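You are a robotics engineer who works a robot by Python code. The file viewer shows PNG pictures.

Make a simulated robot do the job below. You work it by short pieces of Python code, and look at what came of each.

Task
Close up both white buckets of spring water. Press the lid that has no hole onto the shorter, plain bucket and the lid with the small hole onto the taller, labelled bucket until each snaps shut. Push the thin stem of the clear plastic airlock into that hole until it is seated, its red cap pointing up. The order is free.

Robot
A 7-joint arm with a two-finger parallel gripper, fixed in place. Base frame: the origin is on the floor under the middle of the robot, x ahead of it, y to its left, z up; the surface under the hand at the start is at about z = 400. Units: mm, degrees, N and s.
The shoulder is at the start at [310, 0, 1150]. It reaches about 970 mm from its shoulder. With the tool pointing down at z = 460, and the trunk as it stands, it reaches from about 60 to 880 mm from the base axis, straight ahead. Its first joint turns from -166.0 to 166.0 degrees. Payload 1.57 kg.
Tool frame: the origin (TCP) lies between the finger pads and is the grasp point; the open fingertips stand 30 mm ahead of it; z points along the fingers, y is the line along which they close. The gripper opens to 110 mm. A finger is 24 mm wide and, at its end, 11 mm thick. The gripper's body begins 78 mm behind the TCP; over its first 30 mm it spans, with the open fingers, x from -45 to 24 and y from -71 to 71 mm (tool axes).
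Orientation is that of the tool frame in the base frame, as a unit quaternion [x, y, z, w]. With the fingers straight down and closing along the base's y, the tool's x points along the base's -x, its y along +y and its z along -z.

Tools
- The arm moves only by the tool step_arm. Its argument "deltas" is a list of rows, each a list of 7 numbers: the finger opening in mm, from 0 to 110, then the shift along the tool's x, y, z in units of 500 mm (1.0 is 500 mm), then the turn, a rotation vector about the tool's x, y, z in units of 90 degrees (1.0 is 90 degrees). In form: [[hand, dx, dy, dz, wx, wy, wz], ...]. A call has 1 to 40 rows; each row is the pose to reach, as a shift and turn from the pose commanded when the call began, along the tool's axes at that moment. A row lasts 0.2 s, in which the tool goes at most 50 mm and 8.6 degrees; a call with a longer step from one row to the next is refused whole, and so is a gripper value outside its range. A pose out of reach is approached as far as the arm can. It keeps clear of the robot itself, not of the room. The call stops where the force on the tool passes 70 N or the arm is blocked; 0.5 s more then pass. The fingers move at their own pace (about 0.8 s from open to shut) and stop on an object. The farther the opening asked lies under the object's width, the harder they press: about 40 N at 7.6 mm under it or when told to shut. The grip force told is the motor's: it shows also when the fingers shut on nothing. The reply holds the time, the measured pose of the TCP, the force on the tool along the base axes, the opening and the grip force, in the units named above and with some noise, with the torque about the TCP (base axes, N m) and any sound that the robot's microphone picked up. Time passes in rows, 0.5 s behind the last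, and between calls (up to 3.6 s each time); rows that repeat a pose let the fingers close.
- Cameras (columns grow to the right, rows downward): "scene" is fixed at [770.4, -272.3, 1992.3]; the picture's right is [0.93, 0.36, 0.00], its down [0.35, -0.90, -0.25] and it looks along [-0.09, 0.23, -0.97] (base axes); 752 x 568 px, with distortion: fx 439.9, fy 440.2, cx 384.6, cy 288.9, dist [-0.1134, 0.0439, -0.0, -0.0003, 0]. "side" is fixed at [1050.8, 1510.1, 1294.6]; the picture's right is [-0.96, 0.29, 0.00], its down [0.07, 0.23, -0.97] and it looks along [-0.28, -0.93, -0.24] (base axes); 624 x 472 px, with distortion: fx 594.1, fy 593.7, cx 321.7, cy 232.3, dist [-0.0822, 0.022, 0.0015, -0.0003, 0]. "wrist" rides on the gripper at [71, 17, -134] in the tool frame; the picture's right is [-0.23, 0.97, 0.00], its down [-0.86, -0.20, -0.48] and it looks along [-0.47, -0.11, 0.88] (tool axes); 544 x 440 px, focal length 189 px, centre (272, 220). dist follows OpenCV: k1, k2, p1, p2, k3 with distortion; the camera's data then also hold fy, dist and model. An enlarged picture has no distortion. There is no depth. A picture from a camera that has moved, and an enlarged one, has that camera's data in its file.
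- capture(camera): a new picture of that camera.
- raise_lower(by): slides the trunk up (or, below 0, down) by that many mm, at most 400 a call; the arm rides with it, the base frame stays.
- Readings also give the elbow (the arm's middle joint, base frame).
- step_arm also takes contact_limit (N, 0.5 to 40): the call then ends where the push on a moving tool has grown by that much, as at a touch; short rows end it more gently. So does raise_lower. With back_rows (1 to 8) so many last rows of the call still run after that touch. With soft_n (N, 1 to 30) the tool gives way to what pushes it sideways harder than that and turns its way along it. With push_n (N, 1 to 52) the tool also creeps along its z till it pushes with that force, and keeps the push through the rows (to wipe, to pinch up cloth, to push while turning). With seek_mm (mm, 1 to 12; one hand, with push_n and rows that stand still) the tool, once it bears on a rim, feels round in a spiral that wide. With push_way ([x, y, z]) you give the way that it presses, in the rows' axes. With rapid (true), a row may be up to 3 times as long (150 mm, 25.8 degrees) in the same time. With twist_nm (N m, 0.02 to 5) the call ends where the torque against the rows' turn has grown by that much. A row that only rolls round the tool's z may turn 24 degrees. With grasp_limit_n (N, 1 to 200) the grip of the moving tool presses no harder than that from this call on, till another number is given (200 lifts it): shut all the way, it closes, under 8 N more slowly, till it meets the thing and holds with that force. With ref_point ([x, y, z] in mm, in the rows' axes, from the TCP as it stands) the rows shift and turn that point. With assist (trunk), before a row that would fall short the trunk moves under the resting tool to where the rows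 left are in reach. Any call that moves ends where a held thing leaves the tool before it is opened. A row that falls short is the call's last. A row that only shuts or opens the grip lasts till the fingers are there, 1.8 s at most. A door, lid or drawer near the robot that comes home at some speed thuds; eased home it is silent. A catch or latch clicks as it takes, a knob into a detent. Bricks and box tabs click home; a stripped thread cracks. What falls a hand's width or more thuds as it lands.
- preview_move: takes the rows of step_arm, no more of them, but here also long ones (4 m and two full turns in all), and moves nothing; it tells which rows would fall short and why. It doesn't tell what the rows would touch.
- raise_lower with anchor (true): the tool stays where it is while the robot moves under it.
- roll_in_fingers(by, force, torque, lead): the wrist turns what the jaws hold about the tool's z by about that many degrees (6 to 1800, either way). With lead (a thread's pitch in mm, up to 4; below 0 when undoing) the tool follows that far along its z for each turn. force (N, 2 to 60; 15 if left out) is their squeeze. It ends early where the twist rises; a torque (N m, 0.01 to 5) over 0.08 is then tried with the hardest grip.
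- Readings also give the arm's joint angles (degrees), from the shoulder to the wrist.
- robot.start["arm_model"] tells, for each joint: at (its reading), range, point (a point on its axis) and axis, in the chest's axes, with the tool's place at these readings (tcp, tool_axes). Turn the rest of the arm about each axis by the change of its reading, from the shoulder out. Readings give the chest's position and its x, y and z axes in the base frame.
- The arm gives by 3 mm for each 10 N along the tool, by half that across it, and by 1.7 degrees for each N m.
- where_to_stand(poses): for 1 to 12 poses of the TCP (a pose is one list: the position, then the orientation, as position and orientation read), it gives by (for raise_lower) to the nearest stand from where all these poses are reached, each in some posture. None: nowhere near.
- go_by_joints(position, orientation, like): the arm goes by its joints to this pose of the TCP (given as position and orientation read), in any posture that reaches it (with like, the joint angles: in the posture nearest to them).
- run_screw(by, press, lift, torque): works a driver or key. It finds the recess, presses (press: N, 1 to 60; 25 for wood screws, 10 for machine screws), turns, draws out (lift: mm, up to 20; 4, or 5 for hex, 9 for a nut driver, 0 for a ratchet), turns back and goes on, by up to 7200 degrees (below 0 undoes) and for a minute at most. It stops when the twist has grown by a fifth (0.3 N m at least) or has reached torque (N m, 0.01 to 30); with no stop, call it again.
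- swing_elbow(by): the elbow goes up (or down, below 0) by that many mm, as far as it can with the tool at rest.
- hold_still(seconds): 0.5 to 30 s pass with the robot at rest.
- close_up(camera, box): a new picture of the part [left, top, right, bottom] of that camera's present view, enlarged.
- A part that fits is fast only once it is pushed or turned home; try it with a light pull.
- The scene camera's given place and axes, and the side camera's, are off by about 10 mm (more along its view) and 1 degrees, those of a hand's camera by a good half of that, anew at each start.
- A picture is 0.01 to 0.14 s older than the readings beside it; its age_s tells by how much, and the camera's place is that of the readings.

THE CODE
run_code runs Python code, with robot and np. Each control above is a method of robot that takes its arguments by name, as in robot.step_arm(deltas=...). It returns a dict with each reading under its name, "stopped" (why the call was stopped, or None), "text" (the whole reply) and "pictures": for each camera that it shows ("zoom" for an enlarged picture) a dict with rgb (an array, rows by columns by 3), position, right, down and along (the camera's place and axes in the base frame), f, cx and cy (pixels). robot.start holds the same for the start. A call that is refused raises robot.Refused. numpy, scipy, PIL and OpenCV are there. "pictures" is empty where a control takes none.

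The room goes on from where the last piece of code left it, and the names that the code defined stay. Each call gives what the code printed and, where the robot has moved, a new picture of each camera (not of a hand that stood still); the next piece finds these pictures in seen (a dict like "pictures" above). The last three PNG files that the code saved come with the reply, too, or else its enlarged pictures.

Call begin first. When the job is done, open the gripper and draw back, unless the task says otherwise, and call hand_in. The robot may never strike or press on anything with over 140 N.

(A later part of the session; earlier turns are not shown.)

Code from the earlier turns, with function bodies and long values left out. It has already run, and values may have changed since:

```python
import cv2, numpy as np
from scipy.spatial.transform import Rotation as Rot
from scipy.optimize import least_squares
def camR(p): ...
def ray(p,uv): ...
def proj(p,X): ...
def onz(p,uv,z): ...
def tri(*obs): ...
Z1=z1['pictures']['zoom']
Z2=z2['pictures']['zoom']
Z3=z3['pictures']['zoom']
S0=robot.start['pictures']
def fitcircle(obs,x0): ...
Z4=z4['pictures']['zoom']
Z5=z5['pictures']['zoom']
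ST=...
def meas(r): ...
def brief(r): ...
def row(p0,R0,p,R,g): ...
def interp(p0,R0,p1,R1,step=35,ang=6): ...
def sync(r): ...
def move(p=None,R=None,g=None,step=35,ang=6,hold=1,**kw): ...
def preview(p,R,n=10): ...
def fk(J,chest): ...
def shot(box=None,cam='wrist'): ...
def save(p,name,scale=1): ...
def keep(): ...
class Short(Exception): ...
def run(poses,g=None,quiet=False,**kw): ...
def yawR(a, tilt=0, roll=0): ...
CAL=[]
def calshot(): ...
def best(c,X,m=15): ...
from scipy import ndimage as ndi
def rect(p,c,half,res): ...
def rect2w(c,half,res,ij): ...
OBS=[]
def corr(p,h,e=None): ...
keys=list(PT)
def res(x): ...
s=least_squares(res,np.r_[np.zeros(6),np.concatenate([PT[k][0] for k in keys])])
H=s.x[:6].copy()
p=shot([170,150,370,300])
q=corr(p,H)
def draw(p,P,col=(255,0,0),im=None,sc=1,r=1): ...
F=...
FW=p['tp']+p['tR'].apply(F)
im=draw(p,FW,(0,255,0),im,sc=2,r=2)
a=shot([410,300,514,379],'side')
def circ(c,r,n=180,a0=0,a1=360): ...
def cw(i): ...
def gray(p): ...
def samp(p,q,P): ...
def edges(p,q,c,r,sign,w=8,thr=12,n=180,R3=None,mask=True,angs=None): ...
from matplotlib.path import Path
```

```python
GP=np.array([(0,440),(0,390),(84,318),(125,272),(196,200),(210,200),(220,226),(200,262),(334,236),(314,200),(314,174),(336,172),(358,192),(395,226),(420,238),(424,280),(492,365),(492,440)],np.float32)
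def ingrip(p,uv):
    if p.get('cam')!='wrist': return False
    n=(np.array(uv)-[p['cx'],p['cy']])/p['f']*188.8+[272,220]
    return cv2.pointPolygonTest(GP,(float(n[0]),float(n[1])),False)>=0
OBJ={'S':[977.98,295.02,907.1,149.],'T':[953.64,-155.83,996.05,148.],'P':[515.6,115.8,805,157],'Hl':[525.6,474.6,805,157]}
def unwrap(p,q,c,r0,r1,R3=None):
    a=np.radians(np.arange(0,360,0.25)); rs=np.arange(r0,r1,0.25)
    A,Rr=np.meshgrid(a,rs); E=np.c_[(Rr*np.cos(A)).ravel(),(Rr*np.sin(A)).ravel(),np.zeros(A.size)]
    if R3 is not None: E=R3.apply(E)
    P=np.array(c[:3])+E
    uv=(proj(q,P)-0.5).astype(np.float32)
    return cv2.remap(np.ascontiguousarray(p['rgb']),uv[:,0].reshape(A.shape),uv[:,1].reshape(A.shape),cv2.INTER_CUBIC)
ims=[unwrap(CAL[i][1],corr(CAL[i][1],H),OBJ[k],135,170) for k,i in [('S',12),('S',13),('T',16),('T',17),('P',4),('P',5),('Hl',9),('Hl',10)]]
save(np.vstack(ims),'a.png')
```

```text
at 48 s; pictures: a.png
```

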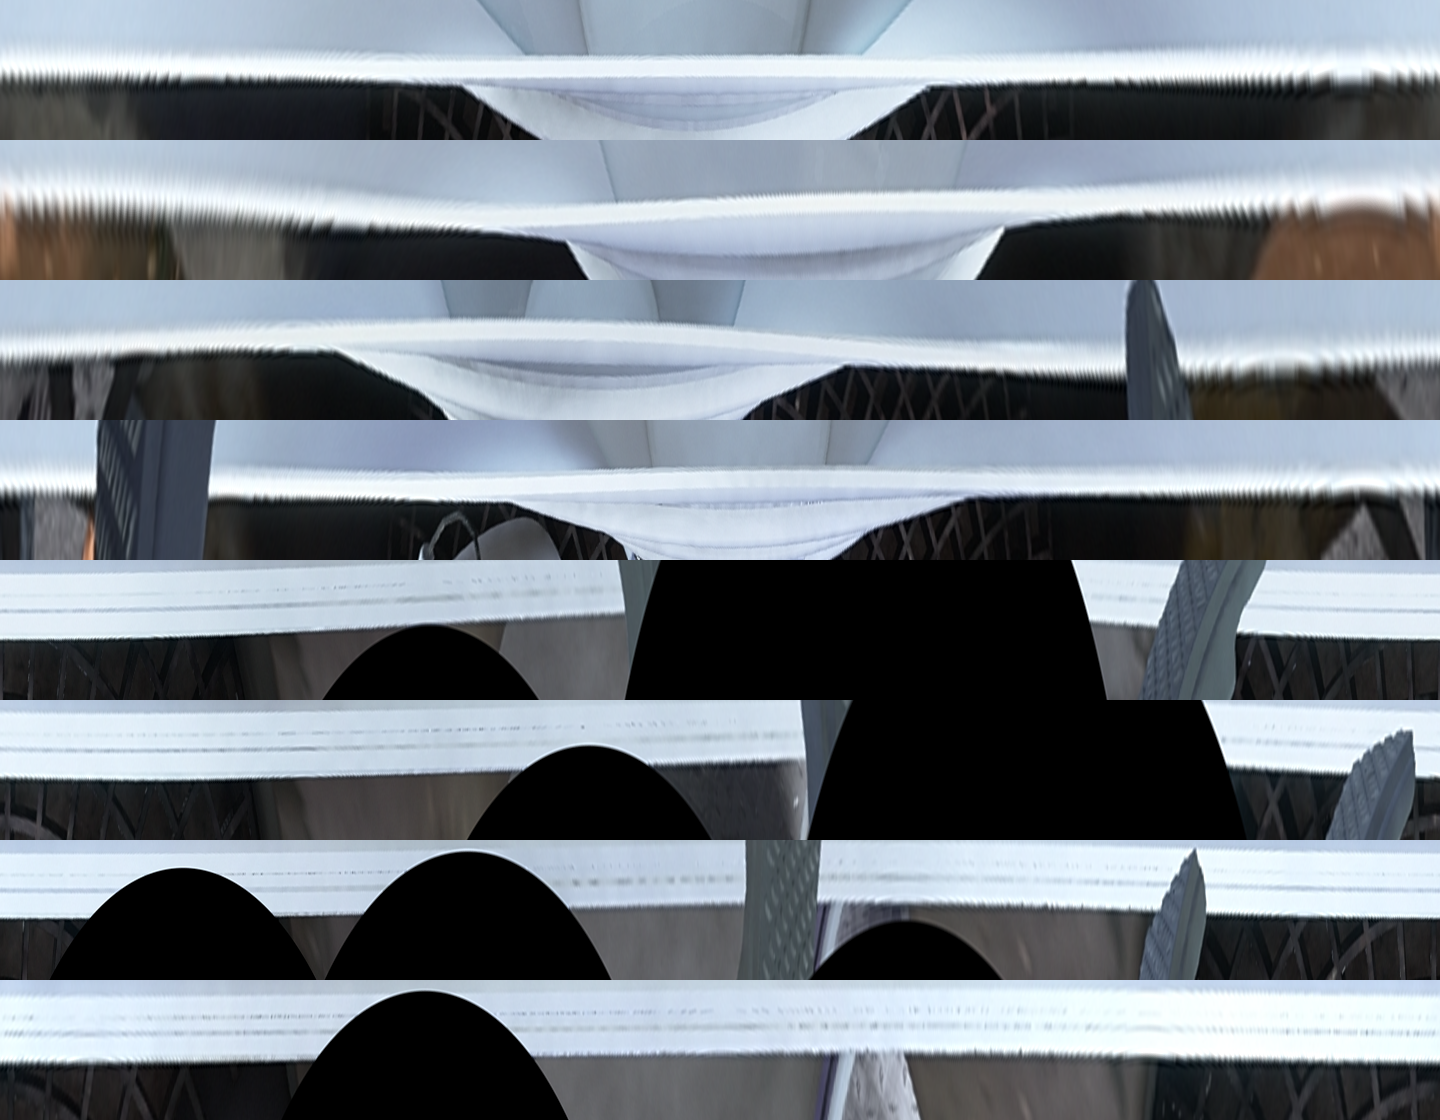

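```python
CIR={'S':dict(c=np.array([977.98,295.02,907.1]),r=[149.,155.],t=np.zeros(2)),
     'T':dict(c=np.array([953.64,-155.83,996.05]),r=[148.,154.],t=np.zeros(2)),
     'P':dict(c=np.array([518.,115.8,805]),r=[0,152.],t=np.zeros(2)),
     'L':dict(c=np.array([527.,474.6,805]),r=[0,153.],t=np.zeros(2))}
def tiltR(t): return Rot.from_rotvec([t[0],t[1],0],degrees=True)
E=np.zeros((len(CAL),6))
def collect(w):
    ED=[]
    for i,c in enumerate(CAL):
        for k,o in CIR.items():
            if k in 'ST' and i<12: continue
            if k in 'PL' and i>=12: continue
            for j in (0,1):
                if o['r'][j]==0: continue
                for p in c[:3]:
                    q=corr(p,H,E[i]); d=q['position']-o['c']; a0=np.degrees(np.arctan2(d[1],d[0]))
                    angs=np.arange(0,360,4.)
                    rel=np.abs((angs-a0+180)%360-180)
                    if j==1:
                        # only where the outer wall faces away from the camera
                        ok=np.hypot(*d[:2])*np.cos(np.radians(rel))<o['r'][1]-(60 if k in 'ST' else 40)
                        angs=angs[ok]
                    else:
                        angs=angs[np.hypot(*d[:2])*np.cos(np.radians(rel))>o['r'][0]-40]
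                    e=edges(p,q,o['c'],o['r'][j],1 if j==0 else -1,w=w,thr=6 if j==0 else 25,R3=tiltR(o['t']),angs=angs)
                    if len(e)>2: ED.append((i,k,j,p,np.array([x[0] for x in e])))
    return ED
def circres(q,uv,c,r,R3):
    d=ray(q,uv); n=R3.apply([0,0,1]); o=q['position']
    P=o+d*(((c-o)@n)/(d@n))[:,None]; v=P-c; rr=np.linalg.norm(v,axis=1); e=v/rr[:,None]
    a=proj(q,c+e*r); tg=np.cross(n,e); b=proj(q,c+e*r+tg); t=b-a; t/=np.linalg.norm(t,axis=1)[:,None]
    return (uv-a)[:,0]*t[:,1]-(uv-a)[:,1]*t[:,0]
CK=list(CIR); PTS=s.x[6:].reshape(4,3).copy()
def bundle(ED,useF=False):
    nv=len(CAL)
    def unpack(x):
        h=x[:6];P=x[6:18].reshape(4,3);C=x[18:46].reshape(4,7);e=x[46:].reshape(nv,6);return h,P,C,e
    def res(x):
        h,P,C,e=unpack(x);r=[]
        for k,i,p,uv in OBS: r.append((proj(corr(p,h,e[i]),P[keys.index(k)])[0]-uv)*(0.5 if k=='red' else 3))
        for i,k,j,p,uv in ED:
            cc=C[CK.index(k)]; r.append(circres(corr(p,h,e[i]),uv,cc[:3],cc[3+j],tiltR(cc[5:7]))*1.0)
        r+=[h[:3]/10,h[3:]/0.8,(e[:,:3]/0.5).ravel(),(e[:,3:]/0.1).ravel(),C[2:,3]*1,C[:2,5:7].ravel()/0.3]
        return np.concatenate(r)
    x0=np.r_[H,PTS.ravel(),np.concatenate([np.r_[CIR[k]['c'],CIR[k]['r'],CIR[k]['t']] for k in CK]),E.ravel()]
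    s=least_squares(res,x0,loss='soft_l1',f_scale=1.5,max_nfev=15,x_scale='jac')
    return s,unpack(s.x)
for w in (8,4):
    ED=collect(w); sb,(H,PTS,C,E)=bundle(ED)
    for k,cc in zip(CK,C): CIR[k].update(c=cc[:3].copy(),r=[cc[3] if k in 'ST' else 0,cc[4]],t=cc[5:7].copy())
    print(H,'\n',PTS,'\n',C,'\n',np.std(sb.fun),np.median(abs(sb.fun)),len(sb.fun),E.std(0))
print(np.sqrt(np.diag(np.linalg.pinv(sb.jac.T@sb.jac)))[:46])
```

```text
[ 9.48  1.21 -5.44 -0.16  0.4  -0.3 ] 
 [[526.84 407.38 784.47]
 [524.94 474.51 784.76]
 [514.83 116.07 782.94]
 [555.56 -72.24 789.23]] 
 [[ 981.06  297.94  903.23  148.57  153.81    0.18    0.04]
 [ 954.48 -158.29  994.6   146.32  151.84   -0.02   -0.1 ]
 [ 514.99  115.94  787.89    0.    157.07    0.05   -0.06]
 [ 525.21  474.41  788.81    0.    156.72    0.17    0.12]] 
 1.4810654820646034 0.15625780514717705 2477 [0.29 0.75 0.45 0.1  0.1  0.1 ]
[ 9.71  0.13 -3.57 -0.17  0.45 -0.31] 
 [[526.89 407.62 782.08]
 [524.98 474.79 782.28]
 [514.84 116.05 781.05]
 [555.49 -72.15 787.22]] 
 [[ 977.9   296.34  905.22  146.16  152.17   -0.04   -0.09]
 [ 953.06 -156.33  994.53  145.05  150.45    0.01   -0.03]
 [ 515.03  115.93  785.82    0.    157.03    0.08    0.01]
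 [ 525.32  474.79  786.4     0.    156.81    0.09    0.17]] 
 0.3356696823381889 0.12279575577944864 2602 [0.3  0.31 0.46 0.08 0.08 0.09]
[0.34 0.68 1.11 0.07 0.05 0.06 0.43 0.41 1.28 0.47 0.45 1.3  0.35 0.34 1.29 0.79 0.99 2.18 1.23 0.7  1.15 0.38 0.41 0.08 0.09 0.94 0.63 1.03 0.32
 0.34 0.08 0.09 0.36 0.34 1.34 1.   0.27 0.11 0.11 0.5  0.47 1.4  1.   0.31 0.17 0.16]
at 48 s; pictures: none, as the robot has not moved
```

```python
ED=collect(3); sb,(H,PTS,C,E)=bundle(ED)
for k,cc in zip(CK,C): CIR[k].update(c=cc[:3].copy(),r=[cc[3] if k in 'ST' else 0,cc[4]],t=cc[5:7].copy())
print(H,'\n',PTS,'\n',C,'\n',np.std(sb.fun))
p=shot([170,150,370,300]); q=corr(p,H); FW=p['tp']+p['tR'].apply(F)
save(draw(q,FW,sc=2,r=2),'a.png')
move([760,-250,1200],yawR(0,-10))
SD=[shot([290,235,440,330],'side'),shot([335,290,505,390],'side'),shot([105,170,270,330],'side')]
SC=[shot([295,90,475,320],'scene'),shot([460,165,610,315],'scene'),shot([405,305,565,460],'scene')]
save(np.hstack([SD[0]['rgb'][:470],SD[1]['rgb'][:470],SD[2]['rgb'][:470]]),'b.png')
save(np.hstack([SC[0]['rgb'][:560],SC[1]['rgb'][:560]]),'c.png')
print([x['rgb'].shape for x in SD+SC])
```

```text
[ 9.73  0.43 -4.16 -0.17  0.45 -0.29] 
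 [[526.85 407.66 782.71]
 [524.94 474.85 782.9 ]
 [514.8  116.05 781.65]
 [555.49 -72.19 787.82]] 
 [[ 977.15  296.22  905.74  146.07  152.11   -0.08   -0.1 ]
 [ 952.81 -156.42  994.72  145.16  150.59    0.     -0.02]
 [ 515.    115.93  786.39    0.    157.08    0.08    0.01]
 [ 525.27  474.81  787.02   -0.    156.85    0.13    0.18]] 
 0.3233029316148793
t 48.9 p [ 760.3 -248.9 1198. ] z [0.177, 0.002, -0.984] y [-0.0, 1.0, 0.002] F [0.6, -0.3, 0.2] T [-0.04, 0.0, -0.03] gap 110.1 ff 0.1 
   J [-18.5, 82.4, 82.3, 109.9, -75.1, -99.8, -88.7] el [678.6, 82.5, 1384.3] ch [311.9, -0.6, 1428.3] STOP: None
   > joints allow a turn about the tool's z of: [260.0, -90.0]
[(471, 624, 3), (471, 624, 3), (471, 624, 3), (567, 752, 3), (567, 752, 3), (567, 752, 3)]
at 49 s; pictures: scene, wrist, side, a.png, b.png, c.png
```

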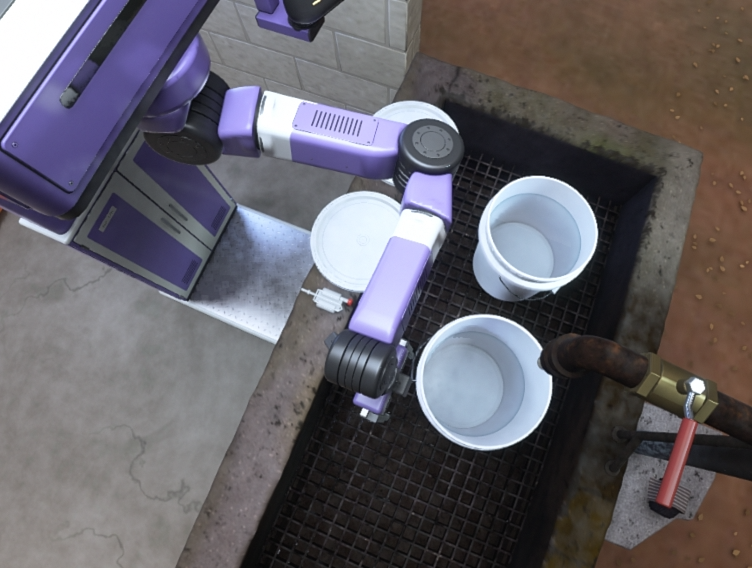

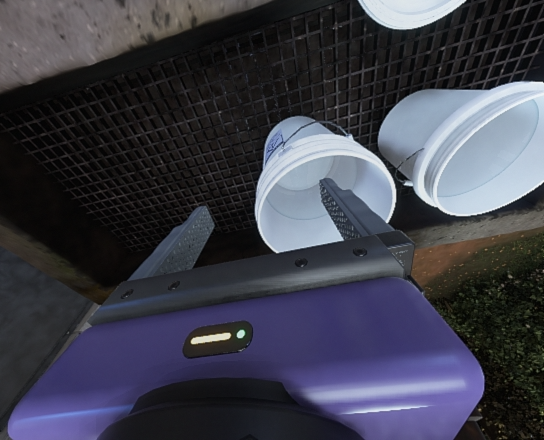

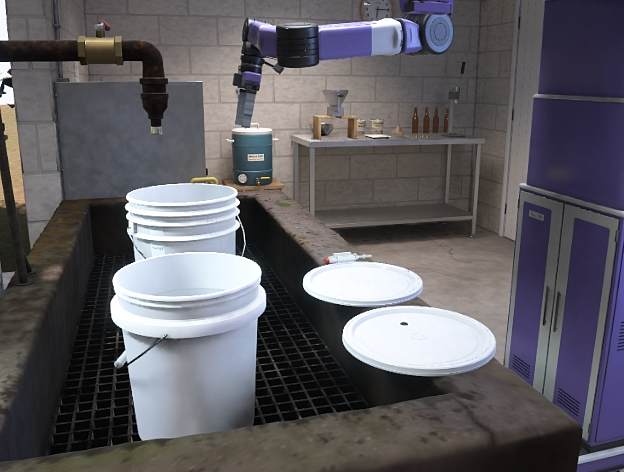

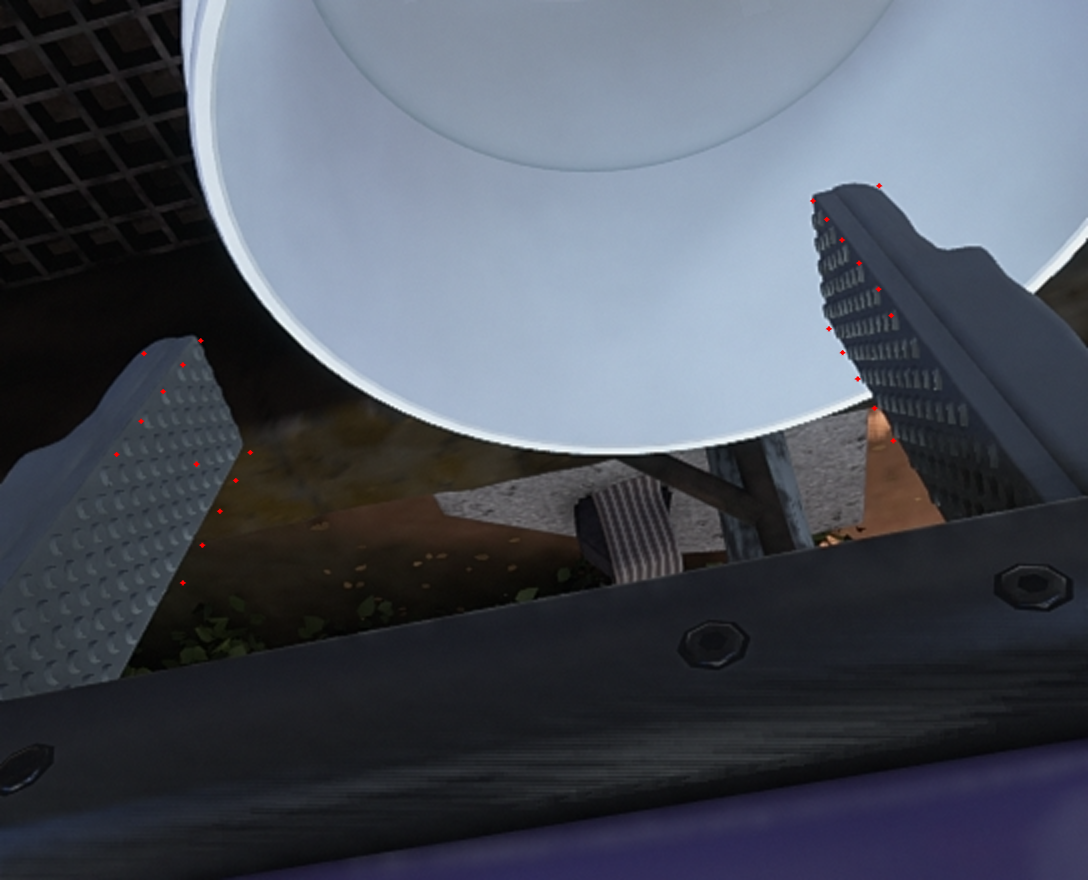

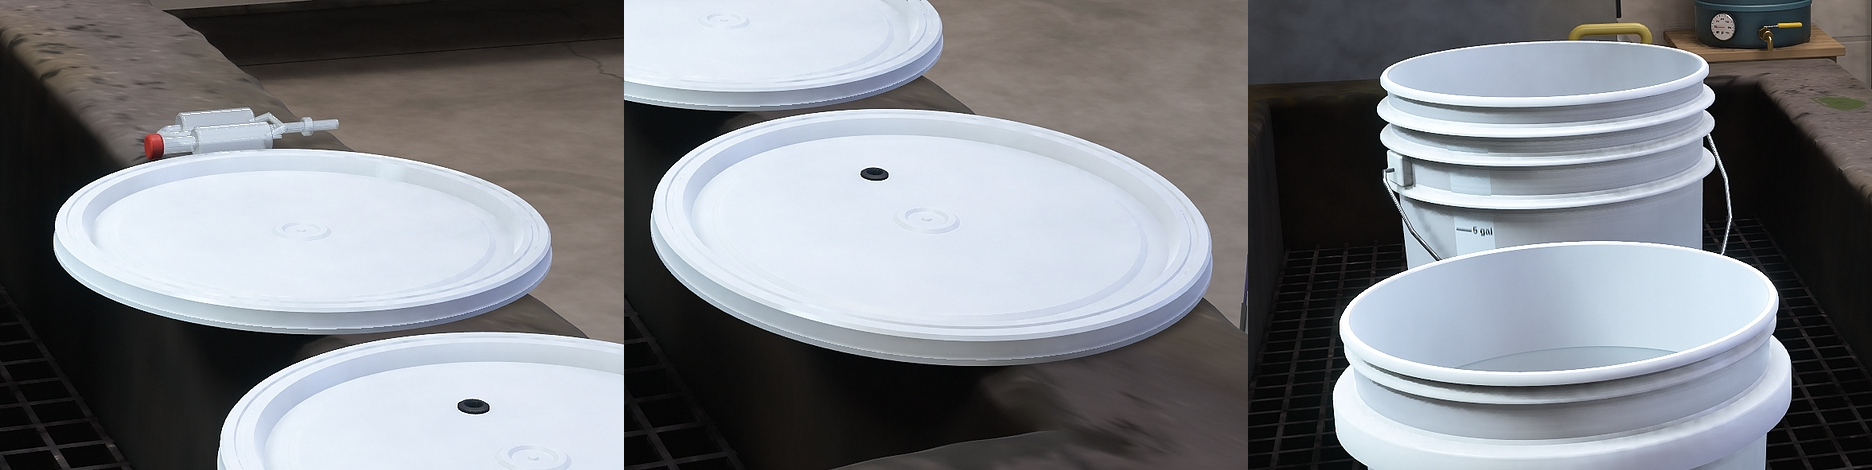

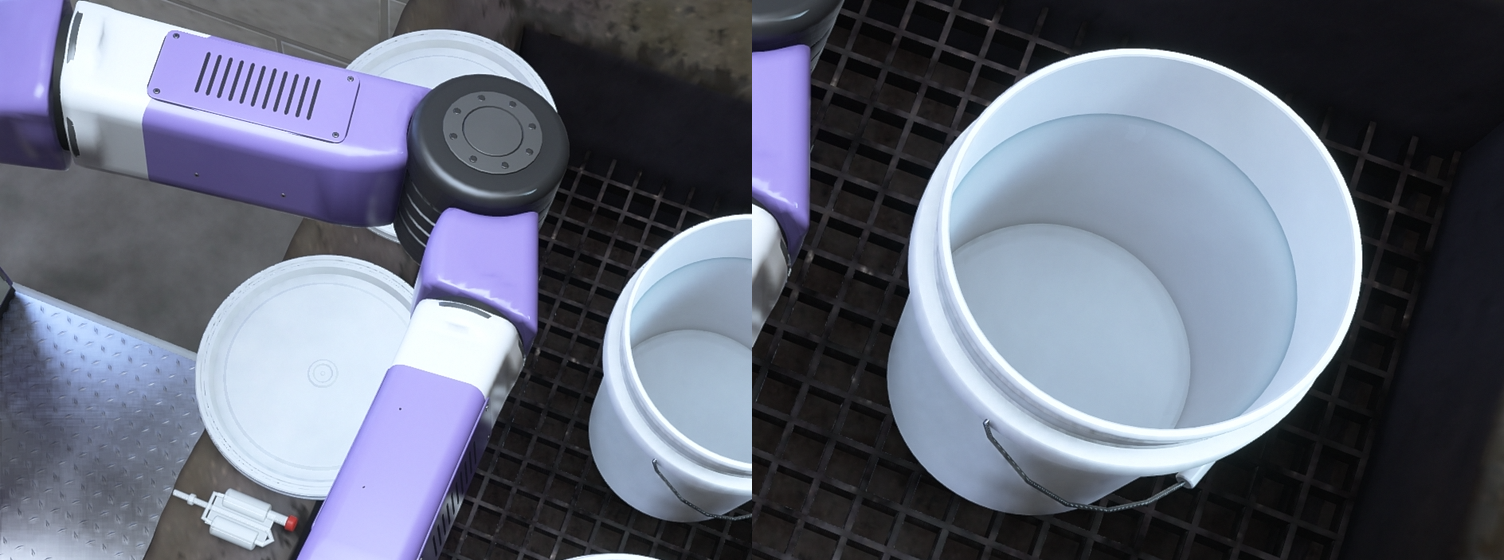

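```python
def fitfixed(pts,cirs,h0):
    def res(h):
        r=[(proj(corr(p,h),X)[0]-np.array(uv))*3 for p,X,uv in pts]
        r+=[circres(corr(p,h),np.array(uv,float),CIR[k]['c'],CIR[k]['r'][j],tiltR([0,0])) for p,k,j,uv in cirs]
        return np.concatenate(r+[h[:3]/15,h[3:]/1.5])
    s=least_squares(res,h0,loss='soft_l1',f_scale=2); print(s.x,np.std(s.fun),s.fun[:2*len(pts)]/3); return s.x
ptsD=[(SD[1],PTS[0],(250.5,173.5)),(SD[1],PTS[1],(302.5,219.5)),(SD[0],PTS[2],(302.5,231)),(SD[0],PTS[3],(154,147))]
HD=fitfixed(ptsD,[(SD[2],'S',1,[(93,325),(528,295),(360,242)]),(SD[2],'T',1,[(133,78),(461,66),(320,41)])],np.zeros(6))
for p in Z1,Z2,Z3: p['cam']='x'
ptsC=[(Z1,PTS[0],(429,189)),(Z1,PTS[1],(444.5,148.5)),(SC[0],PTS[2],(323,372.5)),(SC[0],PTS[3],(291,522))]
HC=fitfixed(ptsC,[(SC[1],'S',1,[(390,49),(610,265),(540,105)]),(S0['scene'],'T',1,[(552,385),(484,450),(416,382),(484,314)])],np.zeros(6))
def autoed(p,h,k,w):
    o=CIR[k];q=corr(p,h); d=q['position']-o['c']; a0=np.degrees(np.arctan2(d[1],d[0])); out=[]
    angs=np.arange(0,360,4.); rel=np.abs((angs-a0+180)%360-180); dd=np.hypot(*d[:2])*np.cos(np.radians(rel))
    for j,ok in ((1,dd<o['r'][1]-60),(0,dd>o['r'][0]-20)):
        e=edges(p,q,o['c'],o['r'][j],1 if j==0 else -1,w=w,thr=6 if j==0 else 20,angs=angs[ok])
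        if len(e)>2: out.append((p,k,j,[x[0] for x in e]))
    return out
for w in(8,5):
    HD=fitfixed(ptsD,autoed(SD[2],HD,'S',w)+autoed(SD[2],HD,'T',w),HD)
    HC=fitfixed(ptsC,autoed(SC[1],HC,'S',w)+autoed(SC[2],HC,'T',w),HC)
# lid profile: look at the section across the line of sight and along it
p=shot([335,290,505,390],'side'); 
def section(p,q,c,e,r0,r1,z0,z1,res=0.1):
    rs=np.arange(r0,r1,res); zs=np.arange(z1,z0,-res); A,B=np.meshgrid(rs,zs)
    P=np.c_[c[0]+A.ravel()*e[0],c[1]+A.ravel()*e[1],B.ravel()]
    uv=(proj(q,P)-0.5).astype(np.float32)
    im=cv2.remap(np.ascontiguousarray(p['rgb']),uv[:,0].reshape(A.shape),uv[:,1].reshape(A.shape),cv2.INTER_CUBIC)
    for r in np.arange(np.ceil(r0/5)*5,r1,5):
        for z in np.arange(np.ceil(z0/5)*5,z1,5):
            cv2.circle(im,(int((r-r0)/res),int((z1-z)/res)),2 if (r%10==0 and z%10==0) else 1,(255,0,0),-1)
    return im
q=corr(p,HD); c=CIR['L']['c']; d=q['position']-c; d[2]=0; d/=np.linalg.norm(d); e=np.array([-d[1],d[0],0])
im=draw(q,circ([c[0],c[1],793],155,120),sc=2.5,r=1.5)
im=draw(q,circ([c[0],c[1],775],157,120),(0,200,0),im,sc=2.5,r=1.5)
im=draw(q,circ([c[0],c[1],780],132,120),(0,0,255),im,sc=2.5,r=1.5)
im=draw(q,circ([c[0],c[1],794],138,120),(255,128,0),im,sc=2.5,r=1.5)
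save(im,'a.png')
```

```text
[ 3.26  0.11 -3.6   0.47  0.13  0.36] 2.090380978693093 [ 0.41  0.81 -0.03 -1.42 -0.76  1.84  0.31 -1.36]
[ 12.59   4.51 -18.03   0.13   1.95   1.15] 1.2561526746260727 [-0.53 -0.44  0.49  0.22 -0.12  0.38  0.01 -0.17]
[ 0.43 -2.04 -3.36  0.56  0.02  0.38] 0.8836269696981917 [ 0.92  0.85  0.65 -1.22 -0.93  1.19 -0.21 -2.36]
[ -0.05   9.02 -12.01  -0.09   1.32   1.16] 1.9682240947967558 [-2.14 -0.63 -1.18  0.07 -1.85  0.36 -1.58  0.43]
[ 0.41 -2.15 -3.4   0.57  0.02  0.38] 0.8845905040723797 [ 0.92  0.84  0.64 -1.22 -0.93  1.16 -0.21 -2.41]
[ -0.21   9.08 -12.03  -0.1    1.31   1.15] 1.5128347922348395 [-2.2  -0.61 -1.25  0.09 -1.88  0.39 -1.58  0.46]
at 49 s; pictures: a.png
```

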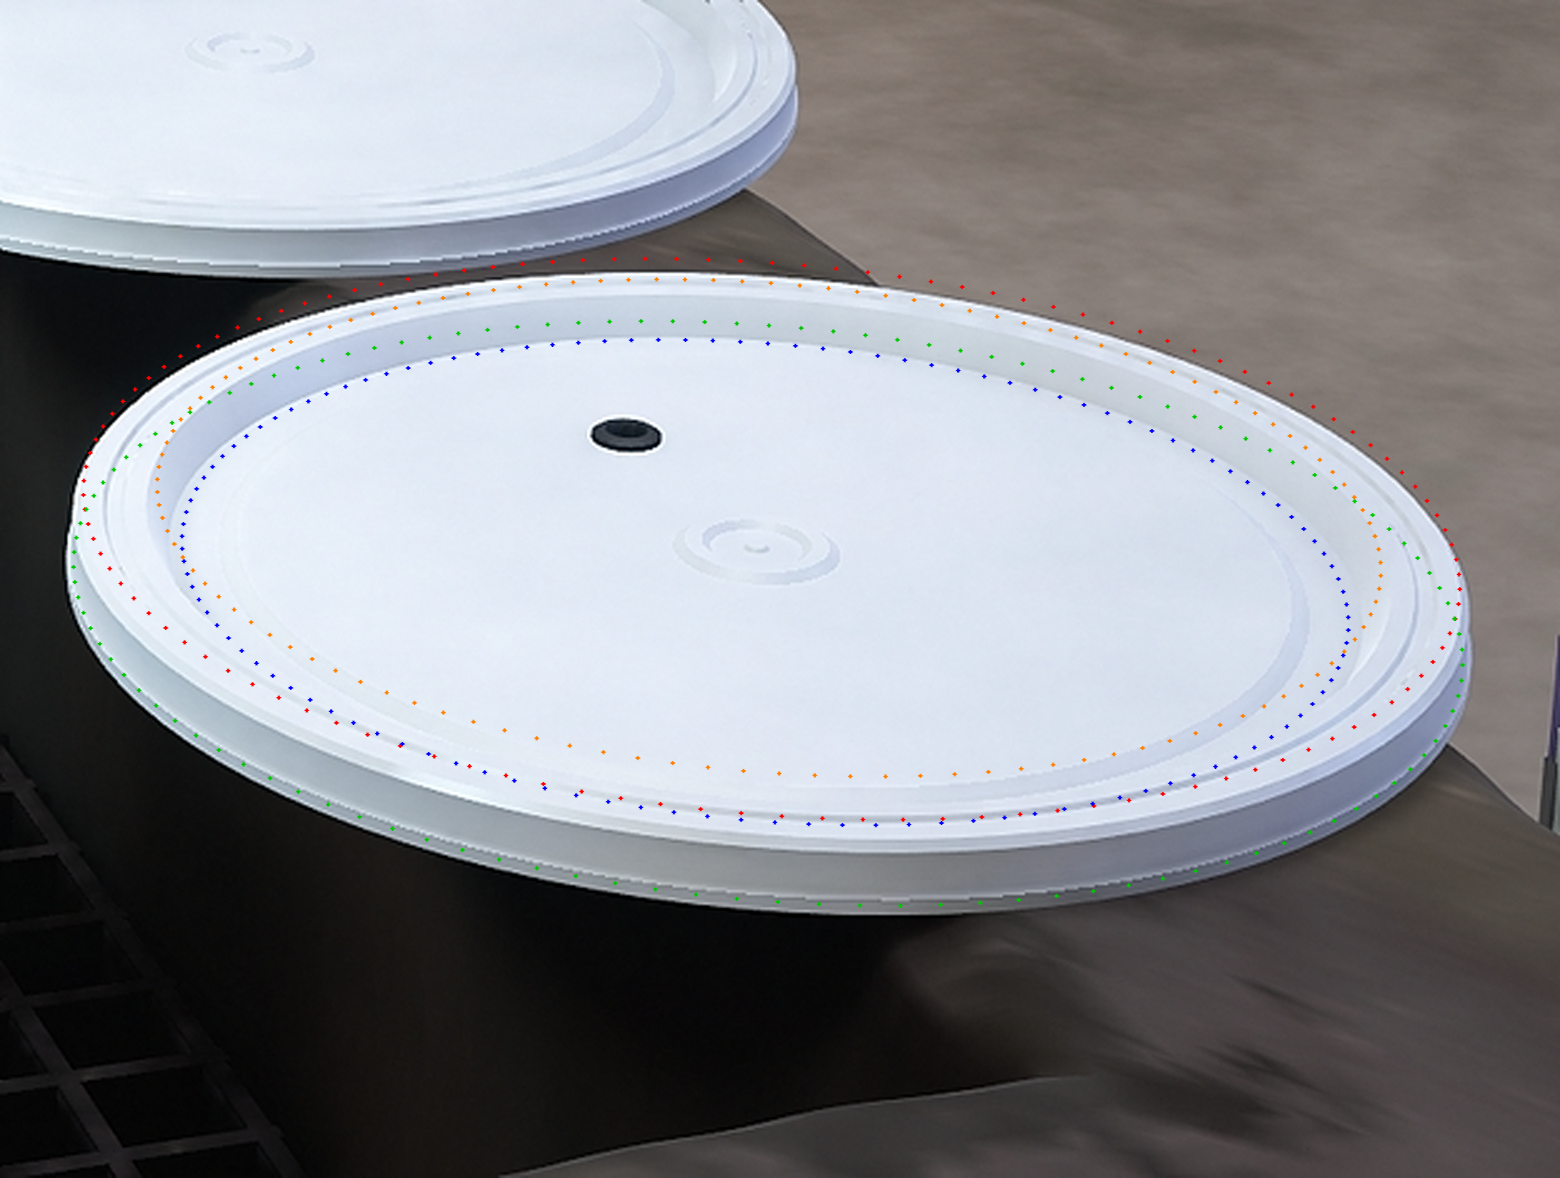

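```python
def cd(p): return corr(p,HD)
def cc_(p): return corr(p,HC)
def cwp(p): return corr(p,H)
print('spout tip',tri((cc_(Z4),(121,208)),(cd(Z5),(314,267))),tri((cwp(CAL[12][3]),(62,332)),(cd(Z5),(314,267)),(cwp(CAL[14][3]),(297,241))))
q=cd(Z5)
def ony(p,uv,y):
    d=ray(p,uv); o=np.array(p['position'],float); return o+d*((y-o[1])/d[:,1])[:,None]
print(ony(q,[(314,267),(325,255),(333,228),(337,195),(335,163),(325,130),(290,88),(281,195),(200,52),(220,60)],-125))
q=cwp(CAL[0][3]); print('kerb',onz(q,[(5,155),(120,125),(240,85),(5,255),(130,232),(230,200)],773))
q=cwp(CAL[0][1]); save(rect(q,[490,-90,786],100,0.2),'a.png')
q=cwp(CAL[1][1]); save(rect(q,[490,-90,786],100,0.2),'b.png')
```

```text
spout tip (array([1014.43, -107.69, 1164.3 ]), array([1.46, 1.46])) (array([1015.14, -105.09, 1166.49]), array([1.8 , 1.75, 2.55]))
[[1015.46 -125.   1163.28]
 [ 999.63 -125.   1179.6 ]
 [ 986.68 -125.   1216.53]
 [ 978.76 -125.   1261.31]
 [ 979.03 -125.   1304.2 ]
 [ 989.8  -125.   1347.64]
 [1032.08 -125.   1401.08]
 [1053.03 -125.   1261.31]
 [1141.95 -125.   1442.98]
 [1118.06 -125.   1433.87]]
kerb [[ 402.06 -469.37  773.  ]
 [ 407.28 -275.46  773.  ]
 [ 403.1   -97.28  773.  ]
 [ 557.46 -639.76  773.  ]
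 [ 567.58 -364.92  773.  ]
 [ 550.47 -163.39  773.  ]]
at 49 s; pictures: a.png, b.png
```

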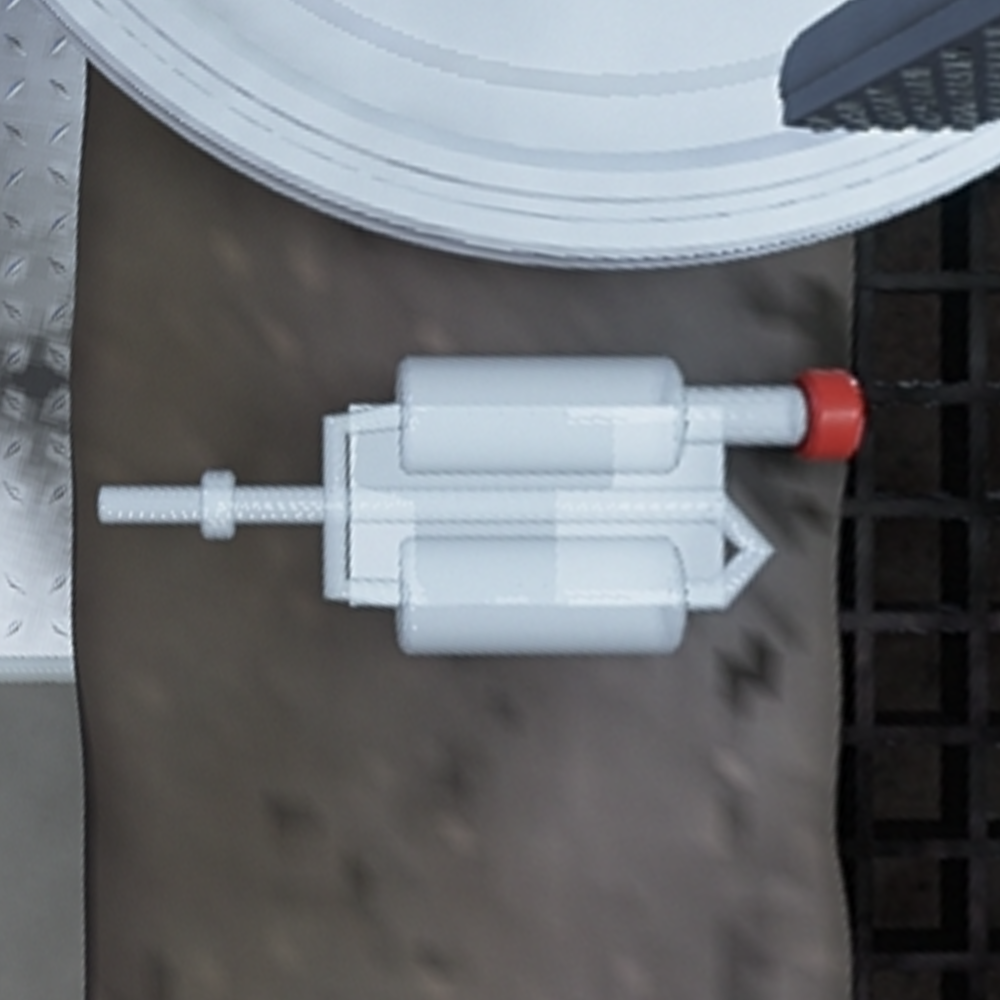

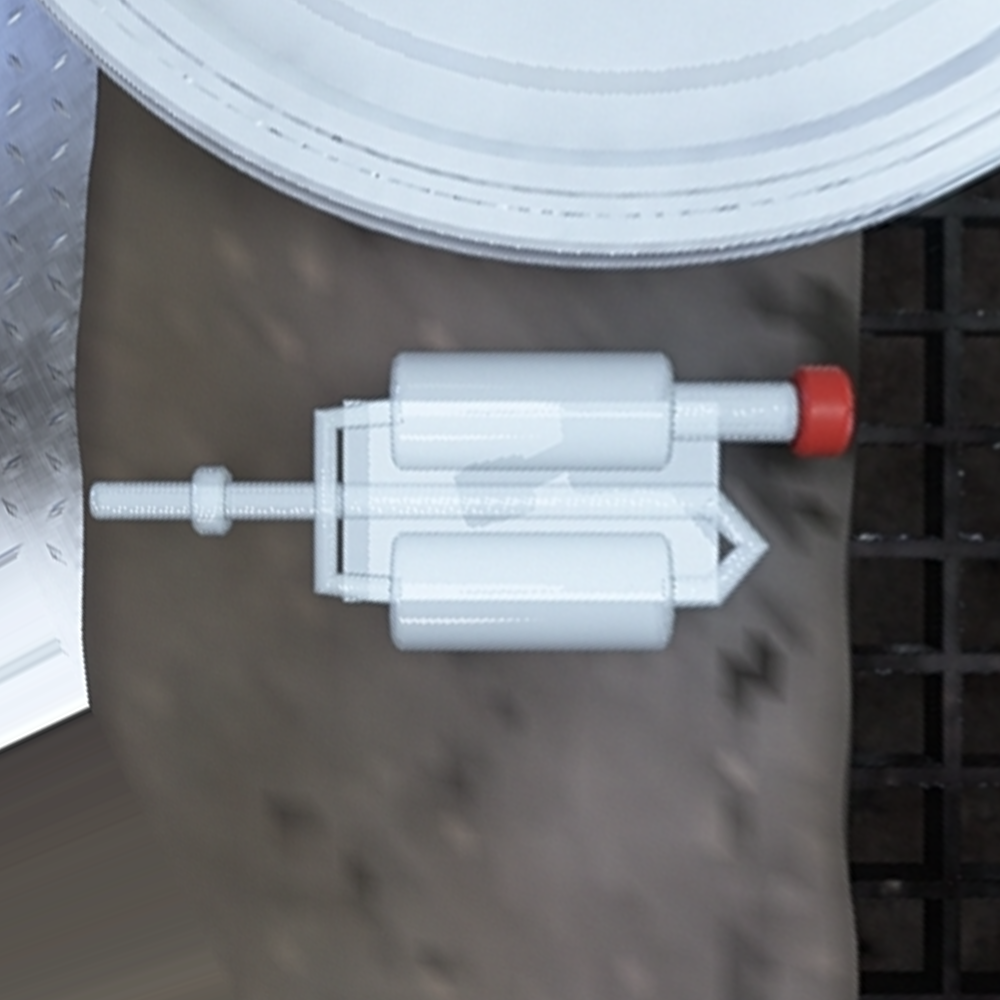

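```python
def pol(c,r,phi,z): return np.array([c[0]+r*np.cos(np.radians(phi)),c[1]+r*np.sin(np.radians(phi)),z])
move([700,0,1100],yawR(-30))
move([620,220,1000],yawR(-100))
G=pol(CIR['P']['c'],147,100,811); RG=yawR(-170)
preview(G+[0,0,60],RG)
move(G+[0,0,70],RG,g=44)
move(G+[0,0,25],RG,g=44,step=15,hold=2)
p=shot([150,90,400,290]); q=cwp(p)
im=draw(q,circ([515,116,788],157,360),sc=2); im=draw(q,circ([515,116,780],134,360),(0,0,255),im,sc=2); save(im,'a.png')
```

```text
t 51.9 p [ 700.4   -1.4 1100. ] z [0.001, -0.002, -1.0] y [0.504, 0.864, -0.001] F [0.1, 0.0, 0.5] T [-0.01, -0.02, 0.01] gap 110.1 ff 0.0 
   J [-58.6, 77.1, 95.6, 125.8, -76.3, -92.9, -37.1] el [535.9, 296.9, 1335.0] ch [311.2, -0.2, 1423.8] STOP: None
   > joints allow a turn about the tool's z of: [80.0, -140.0]
t 55.0 p [ 618.2  221.3 1000. ] z [-0.003, 0.0, -1.0] y [0.984, -0.176, -0.003] F [-0.2, -0.6, 0.5] T [0.0, 0.0, 0.0] gap 110.1 ff 0.1 
   J [-89.3, 85.7, 117.9, 121.5, -70.8, -69.2, 63.2] el [350.4, 377.5, 1380.0] ch [310.9, 1.7, 1422.6] STOP: None
   > joints allow a turn about the tool's z of: [10.0, -260.0]
every row is in reach
t 57.7 p [490.4 261.8 881. ] z [-0.006, -0.002, -1.0] y [0.167, -0.986, 0.001] F [0.2, 0.7, 0.4] T [0.0, 0.0, 0.03] gap 44.5 ff 0.0 
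   J [-101.7, 82.5, 139.7, 117.9, -53.9, -52.8, 138.0] el [259.6, 374.8, 1346.8] ch [310.2, 1.0, 1427.5] STOP: None
   > joints allow a turn about the tool's z of: [40.0, -360.0]
t 58.8 p [489.  261.6 835.6] z [-0.006, -0.003, -1.0] y [0.171, -0.985, 0.001] F [-0.6, 1.2, -0.2] T [0.01, 0.0, 0.04] gap 44.5 ff 0.0 
   J [-101.0, 77.4, 141.9, 111.6, -51.3, -50.9, 139.1] el [265.5, 366.1, 1312.9] ch [310.5, 1.1, 1424.9] STOP: None
   > mean force: [0.27, -0.28, -0.59]
   > joints allow a turn about the tool's z of: [40.0, -360.0]
at 59 s; pictures: scene, wrist, side, a.png
```

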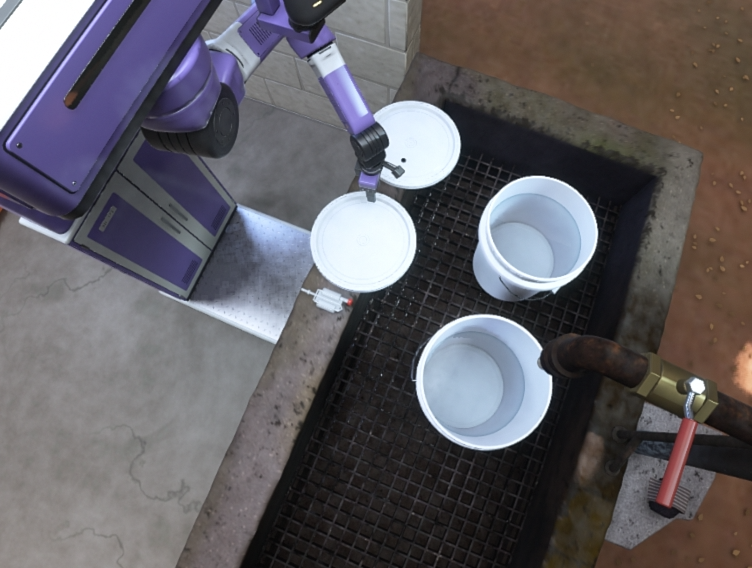

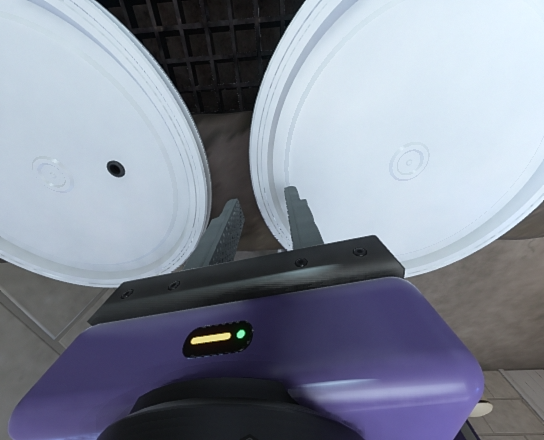

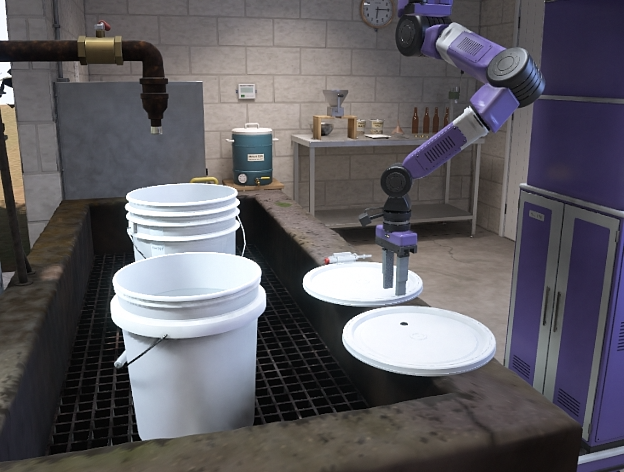

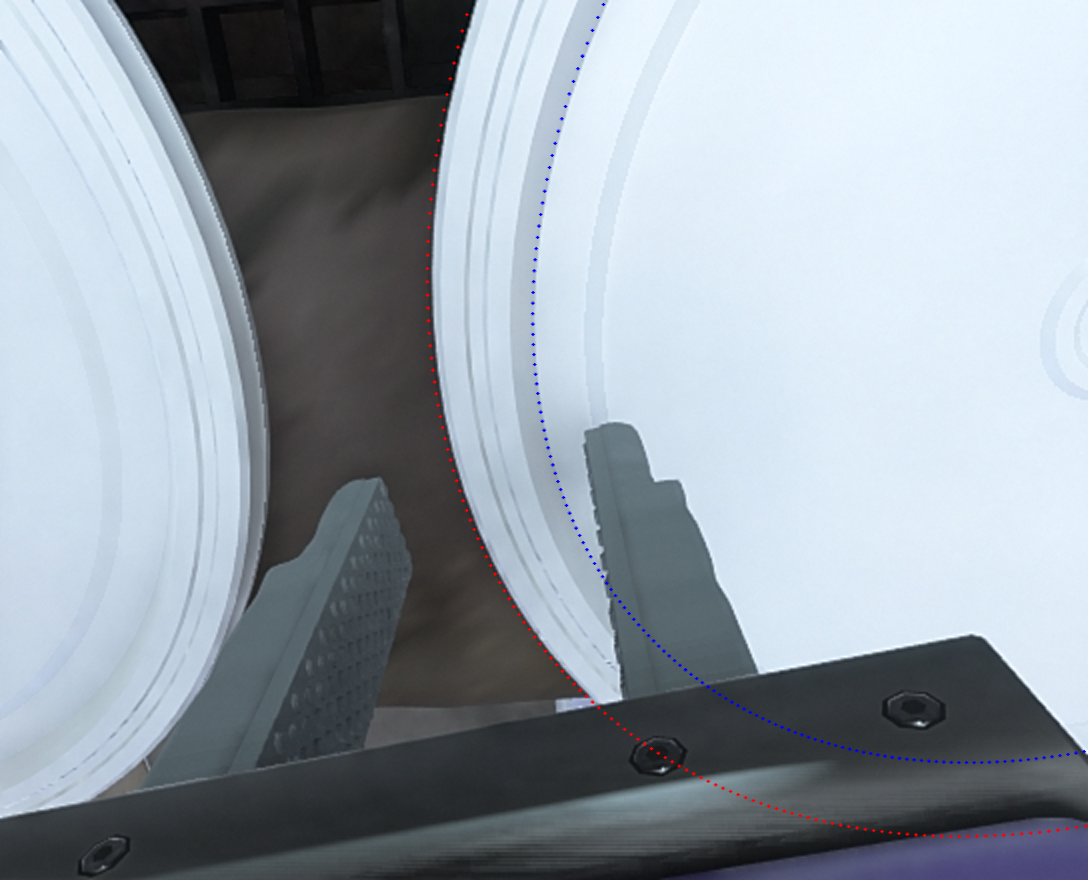

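```python
def avg(n=4,t=0.5):
    rs=[robot.hold_still(seconds=t) for _ in range(n)]
    p=np.mean([r['position'] for r in rs],0); R=Rot.from_quat([r['orientation'] for r in rs]).mean()
    F=np.mean([r['wrist_force'] for r in rs],0); T=np.mean([r['wrist_torque'] for r in rs],0)
    ST['last']=rs[-1]
    return p,R,F,T
def resync(n=4):
    p,R,F,T=avg(n); print('resync dp',p-ST['p'],'dR',(R*ST['R'].inv()).as_rotvec(degrees=True),'F',F,'T',T.round(3).tolist()); ST['p'],ST['R']=p,R
resync()
move(G+[0,0,12],RG,step=10,hold=2)
r=move(G+[0,0,-8],RG,step=1.5,hold=0,contact_limit=2.5)
print(avg(3))
```

```text
resync dp [-0.37  0.83 -0.2 ] dR [-0.14  0.33 -0.02] F [-0.22 -0.15 -0.17] T [0.008, -0.005, 0.002]
t 61.7 p [489.3 262.1 822.5] z [0.002, 0.0, -1.0] y [0.171, -0.985, 0.0] F [-1.2, -0.3, 0.2] T [0.0, -0.02, 0.0] gap 44.5 ff 0.1 
   J [-100.9, 75.9, 142.7, 109.8, -50.0, -49.8, 139.1] el [267.4, 359.1, 1300.8] ch [310.5, 1.1, 1424.9] STOP: None
   > mean force: [0.15, 0.11, -0.28]
   > joints allow a turn about the tool's z of: [40.0, -360.0]
t 63.8 p [490.5 260.9 813.7] z [0.002, 0.0, -1.0] y [0.169, -0.986, 0.0] F [0.5, 0.0, 0.6] T [0.0, 0.01, 0.01] gap 44.5 ff 0.0 
   J [-100.3, 74.9, 142.9, 108.4, -49.8, -49.4, 139.2] el [271.5, 359.6, 1299.6] ch [310.5, 1.1, 1424.9] STOP: stopped in row 8: the force on the tool changed by as much as was asked; the commanded pose now lies on the row's line, as far along as the tool got
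   > joints allow a turn about the tool's z of: [40.0, -360.0]
   > stopped in row 8: the force on the tool changed by as much as was asked; the commanded pose now lies on the row's line, as far along as the tool got
(array([490.5, 262.1, 814.1]), Rotation.from_matrix(array([[ 0.99,  0.17,  0.  ],
                            [ 0.17, -0.99,  0.  ],
                            [ 0.  ,  0.  , -1.  ]])), array([ 0. , -0.4,  0.3]), array([-0.02,  0.01, -0.02]))
at 65 s; pictures: scene, wrist, side
```

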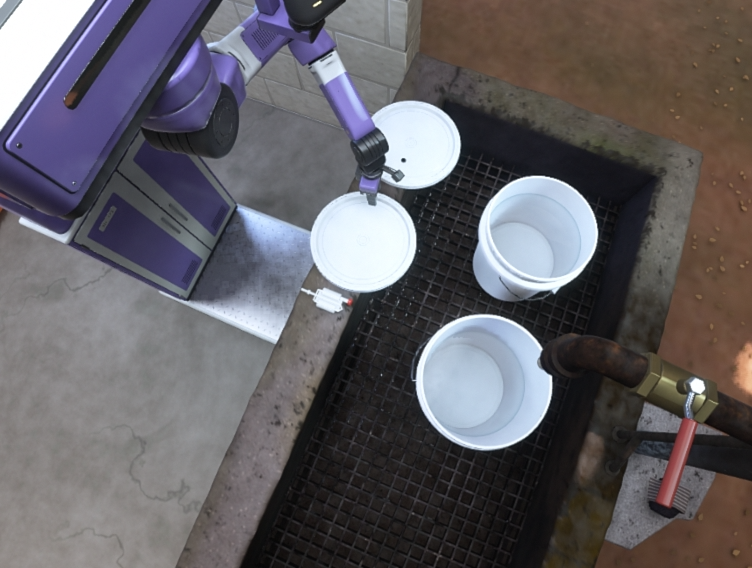

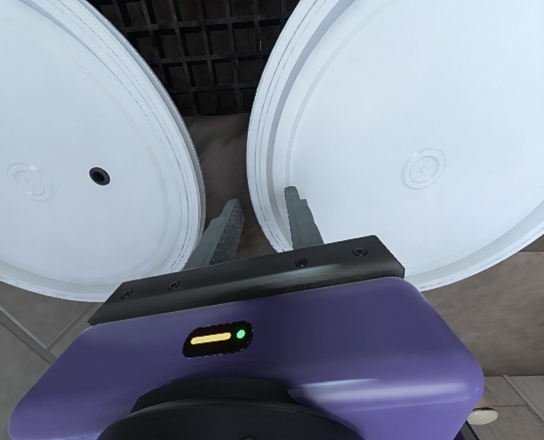

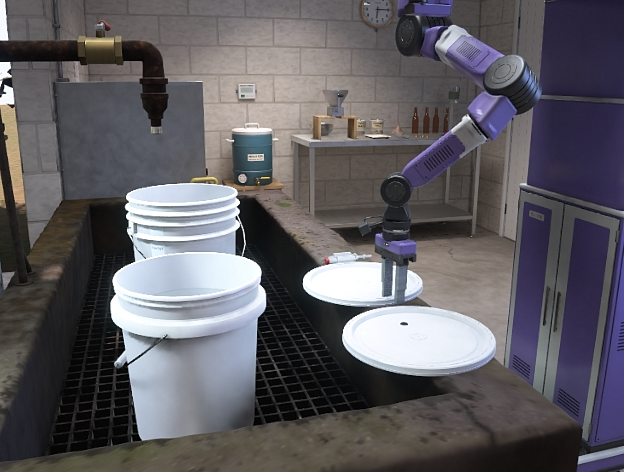

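```python
r=move([ST['p'][0],ST['p'][1],805],RG,step=0.8,hold=0,contact_limit=5)
print(avg(3))
```

```text
t 66.5 p [490.9 261.7 814.2] z [0.002, 0.0, -1.0] y [0.171, -0.985, 0.0] F [1.0, -0.2, 0.8] T [-0.01, 0.03, 0.02] gap 44.5 ff 0.0 
   J [-102.5, 73.4, 141.4, 108.5, -49.5, -51.5, 141.5] el [255.0, 355.6, 1286.5] ch [310.5, 1.0, 1424.6] STOP: stopped in row 3: the force on the tool changed by as much as was asked; the commanded pose now lies on the row's line, as far along as the tool got
   > joints allow a turn about the tool's z of: [40.0, -360.0]
   > stopped in row 3: the force on the tool changed by as much as was asked; the commanded pose now lies on the row's line, as far along as the tool got
(array([490.67, 261.6 , 814.13]), Rotation.from_matrix(array([[ 0.99,  0.17,  0.  ],
                            [ 0.17, -0.99,  0.  ],
                            [ 0.  ,  0.  , -1.  ]])), array([ 0.1 , -0.3 ,  0.07]), array([-0.02, -0.02,  0.  ]))
at 68 s; pictures: scene, wrist, side
```

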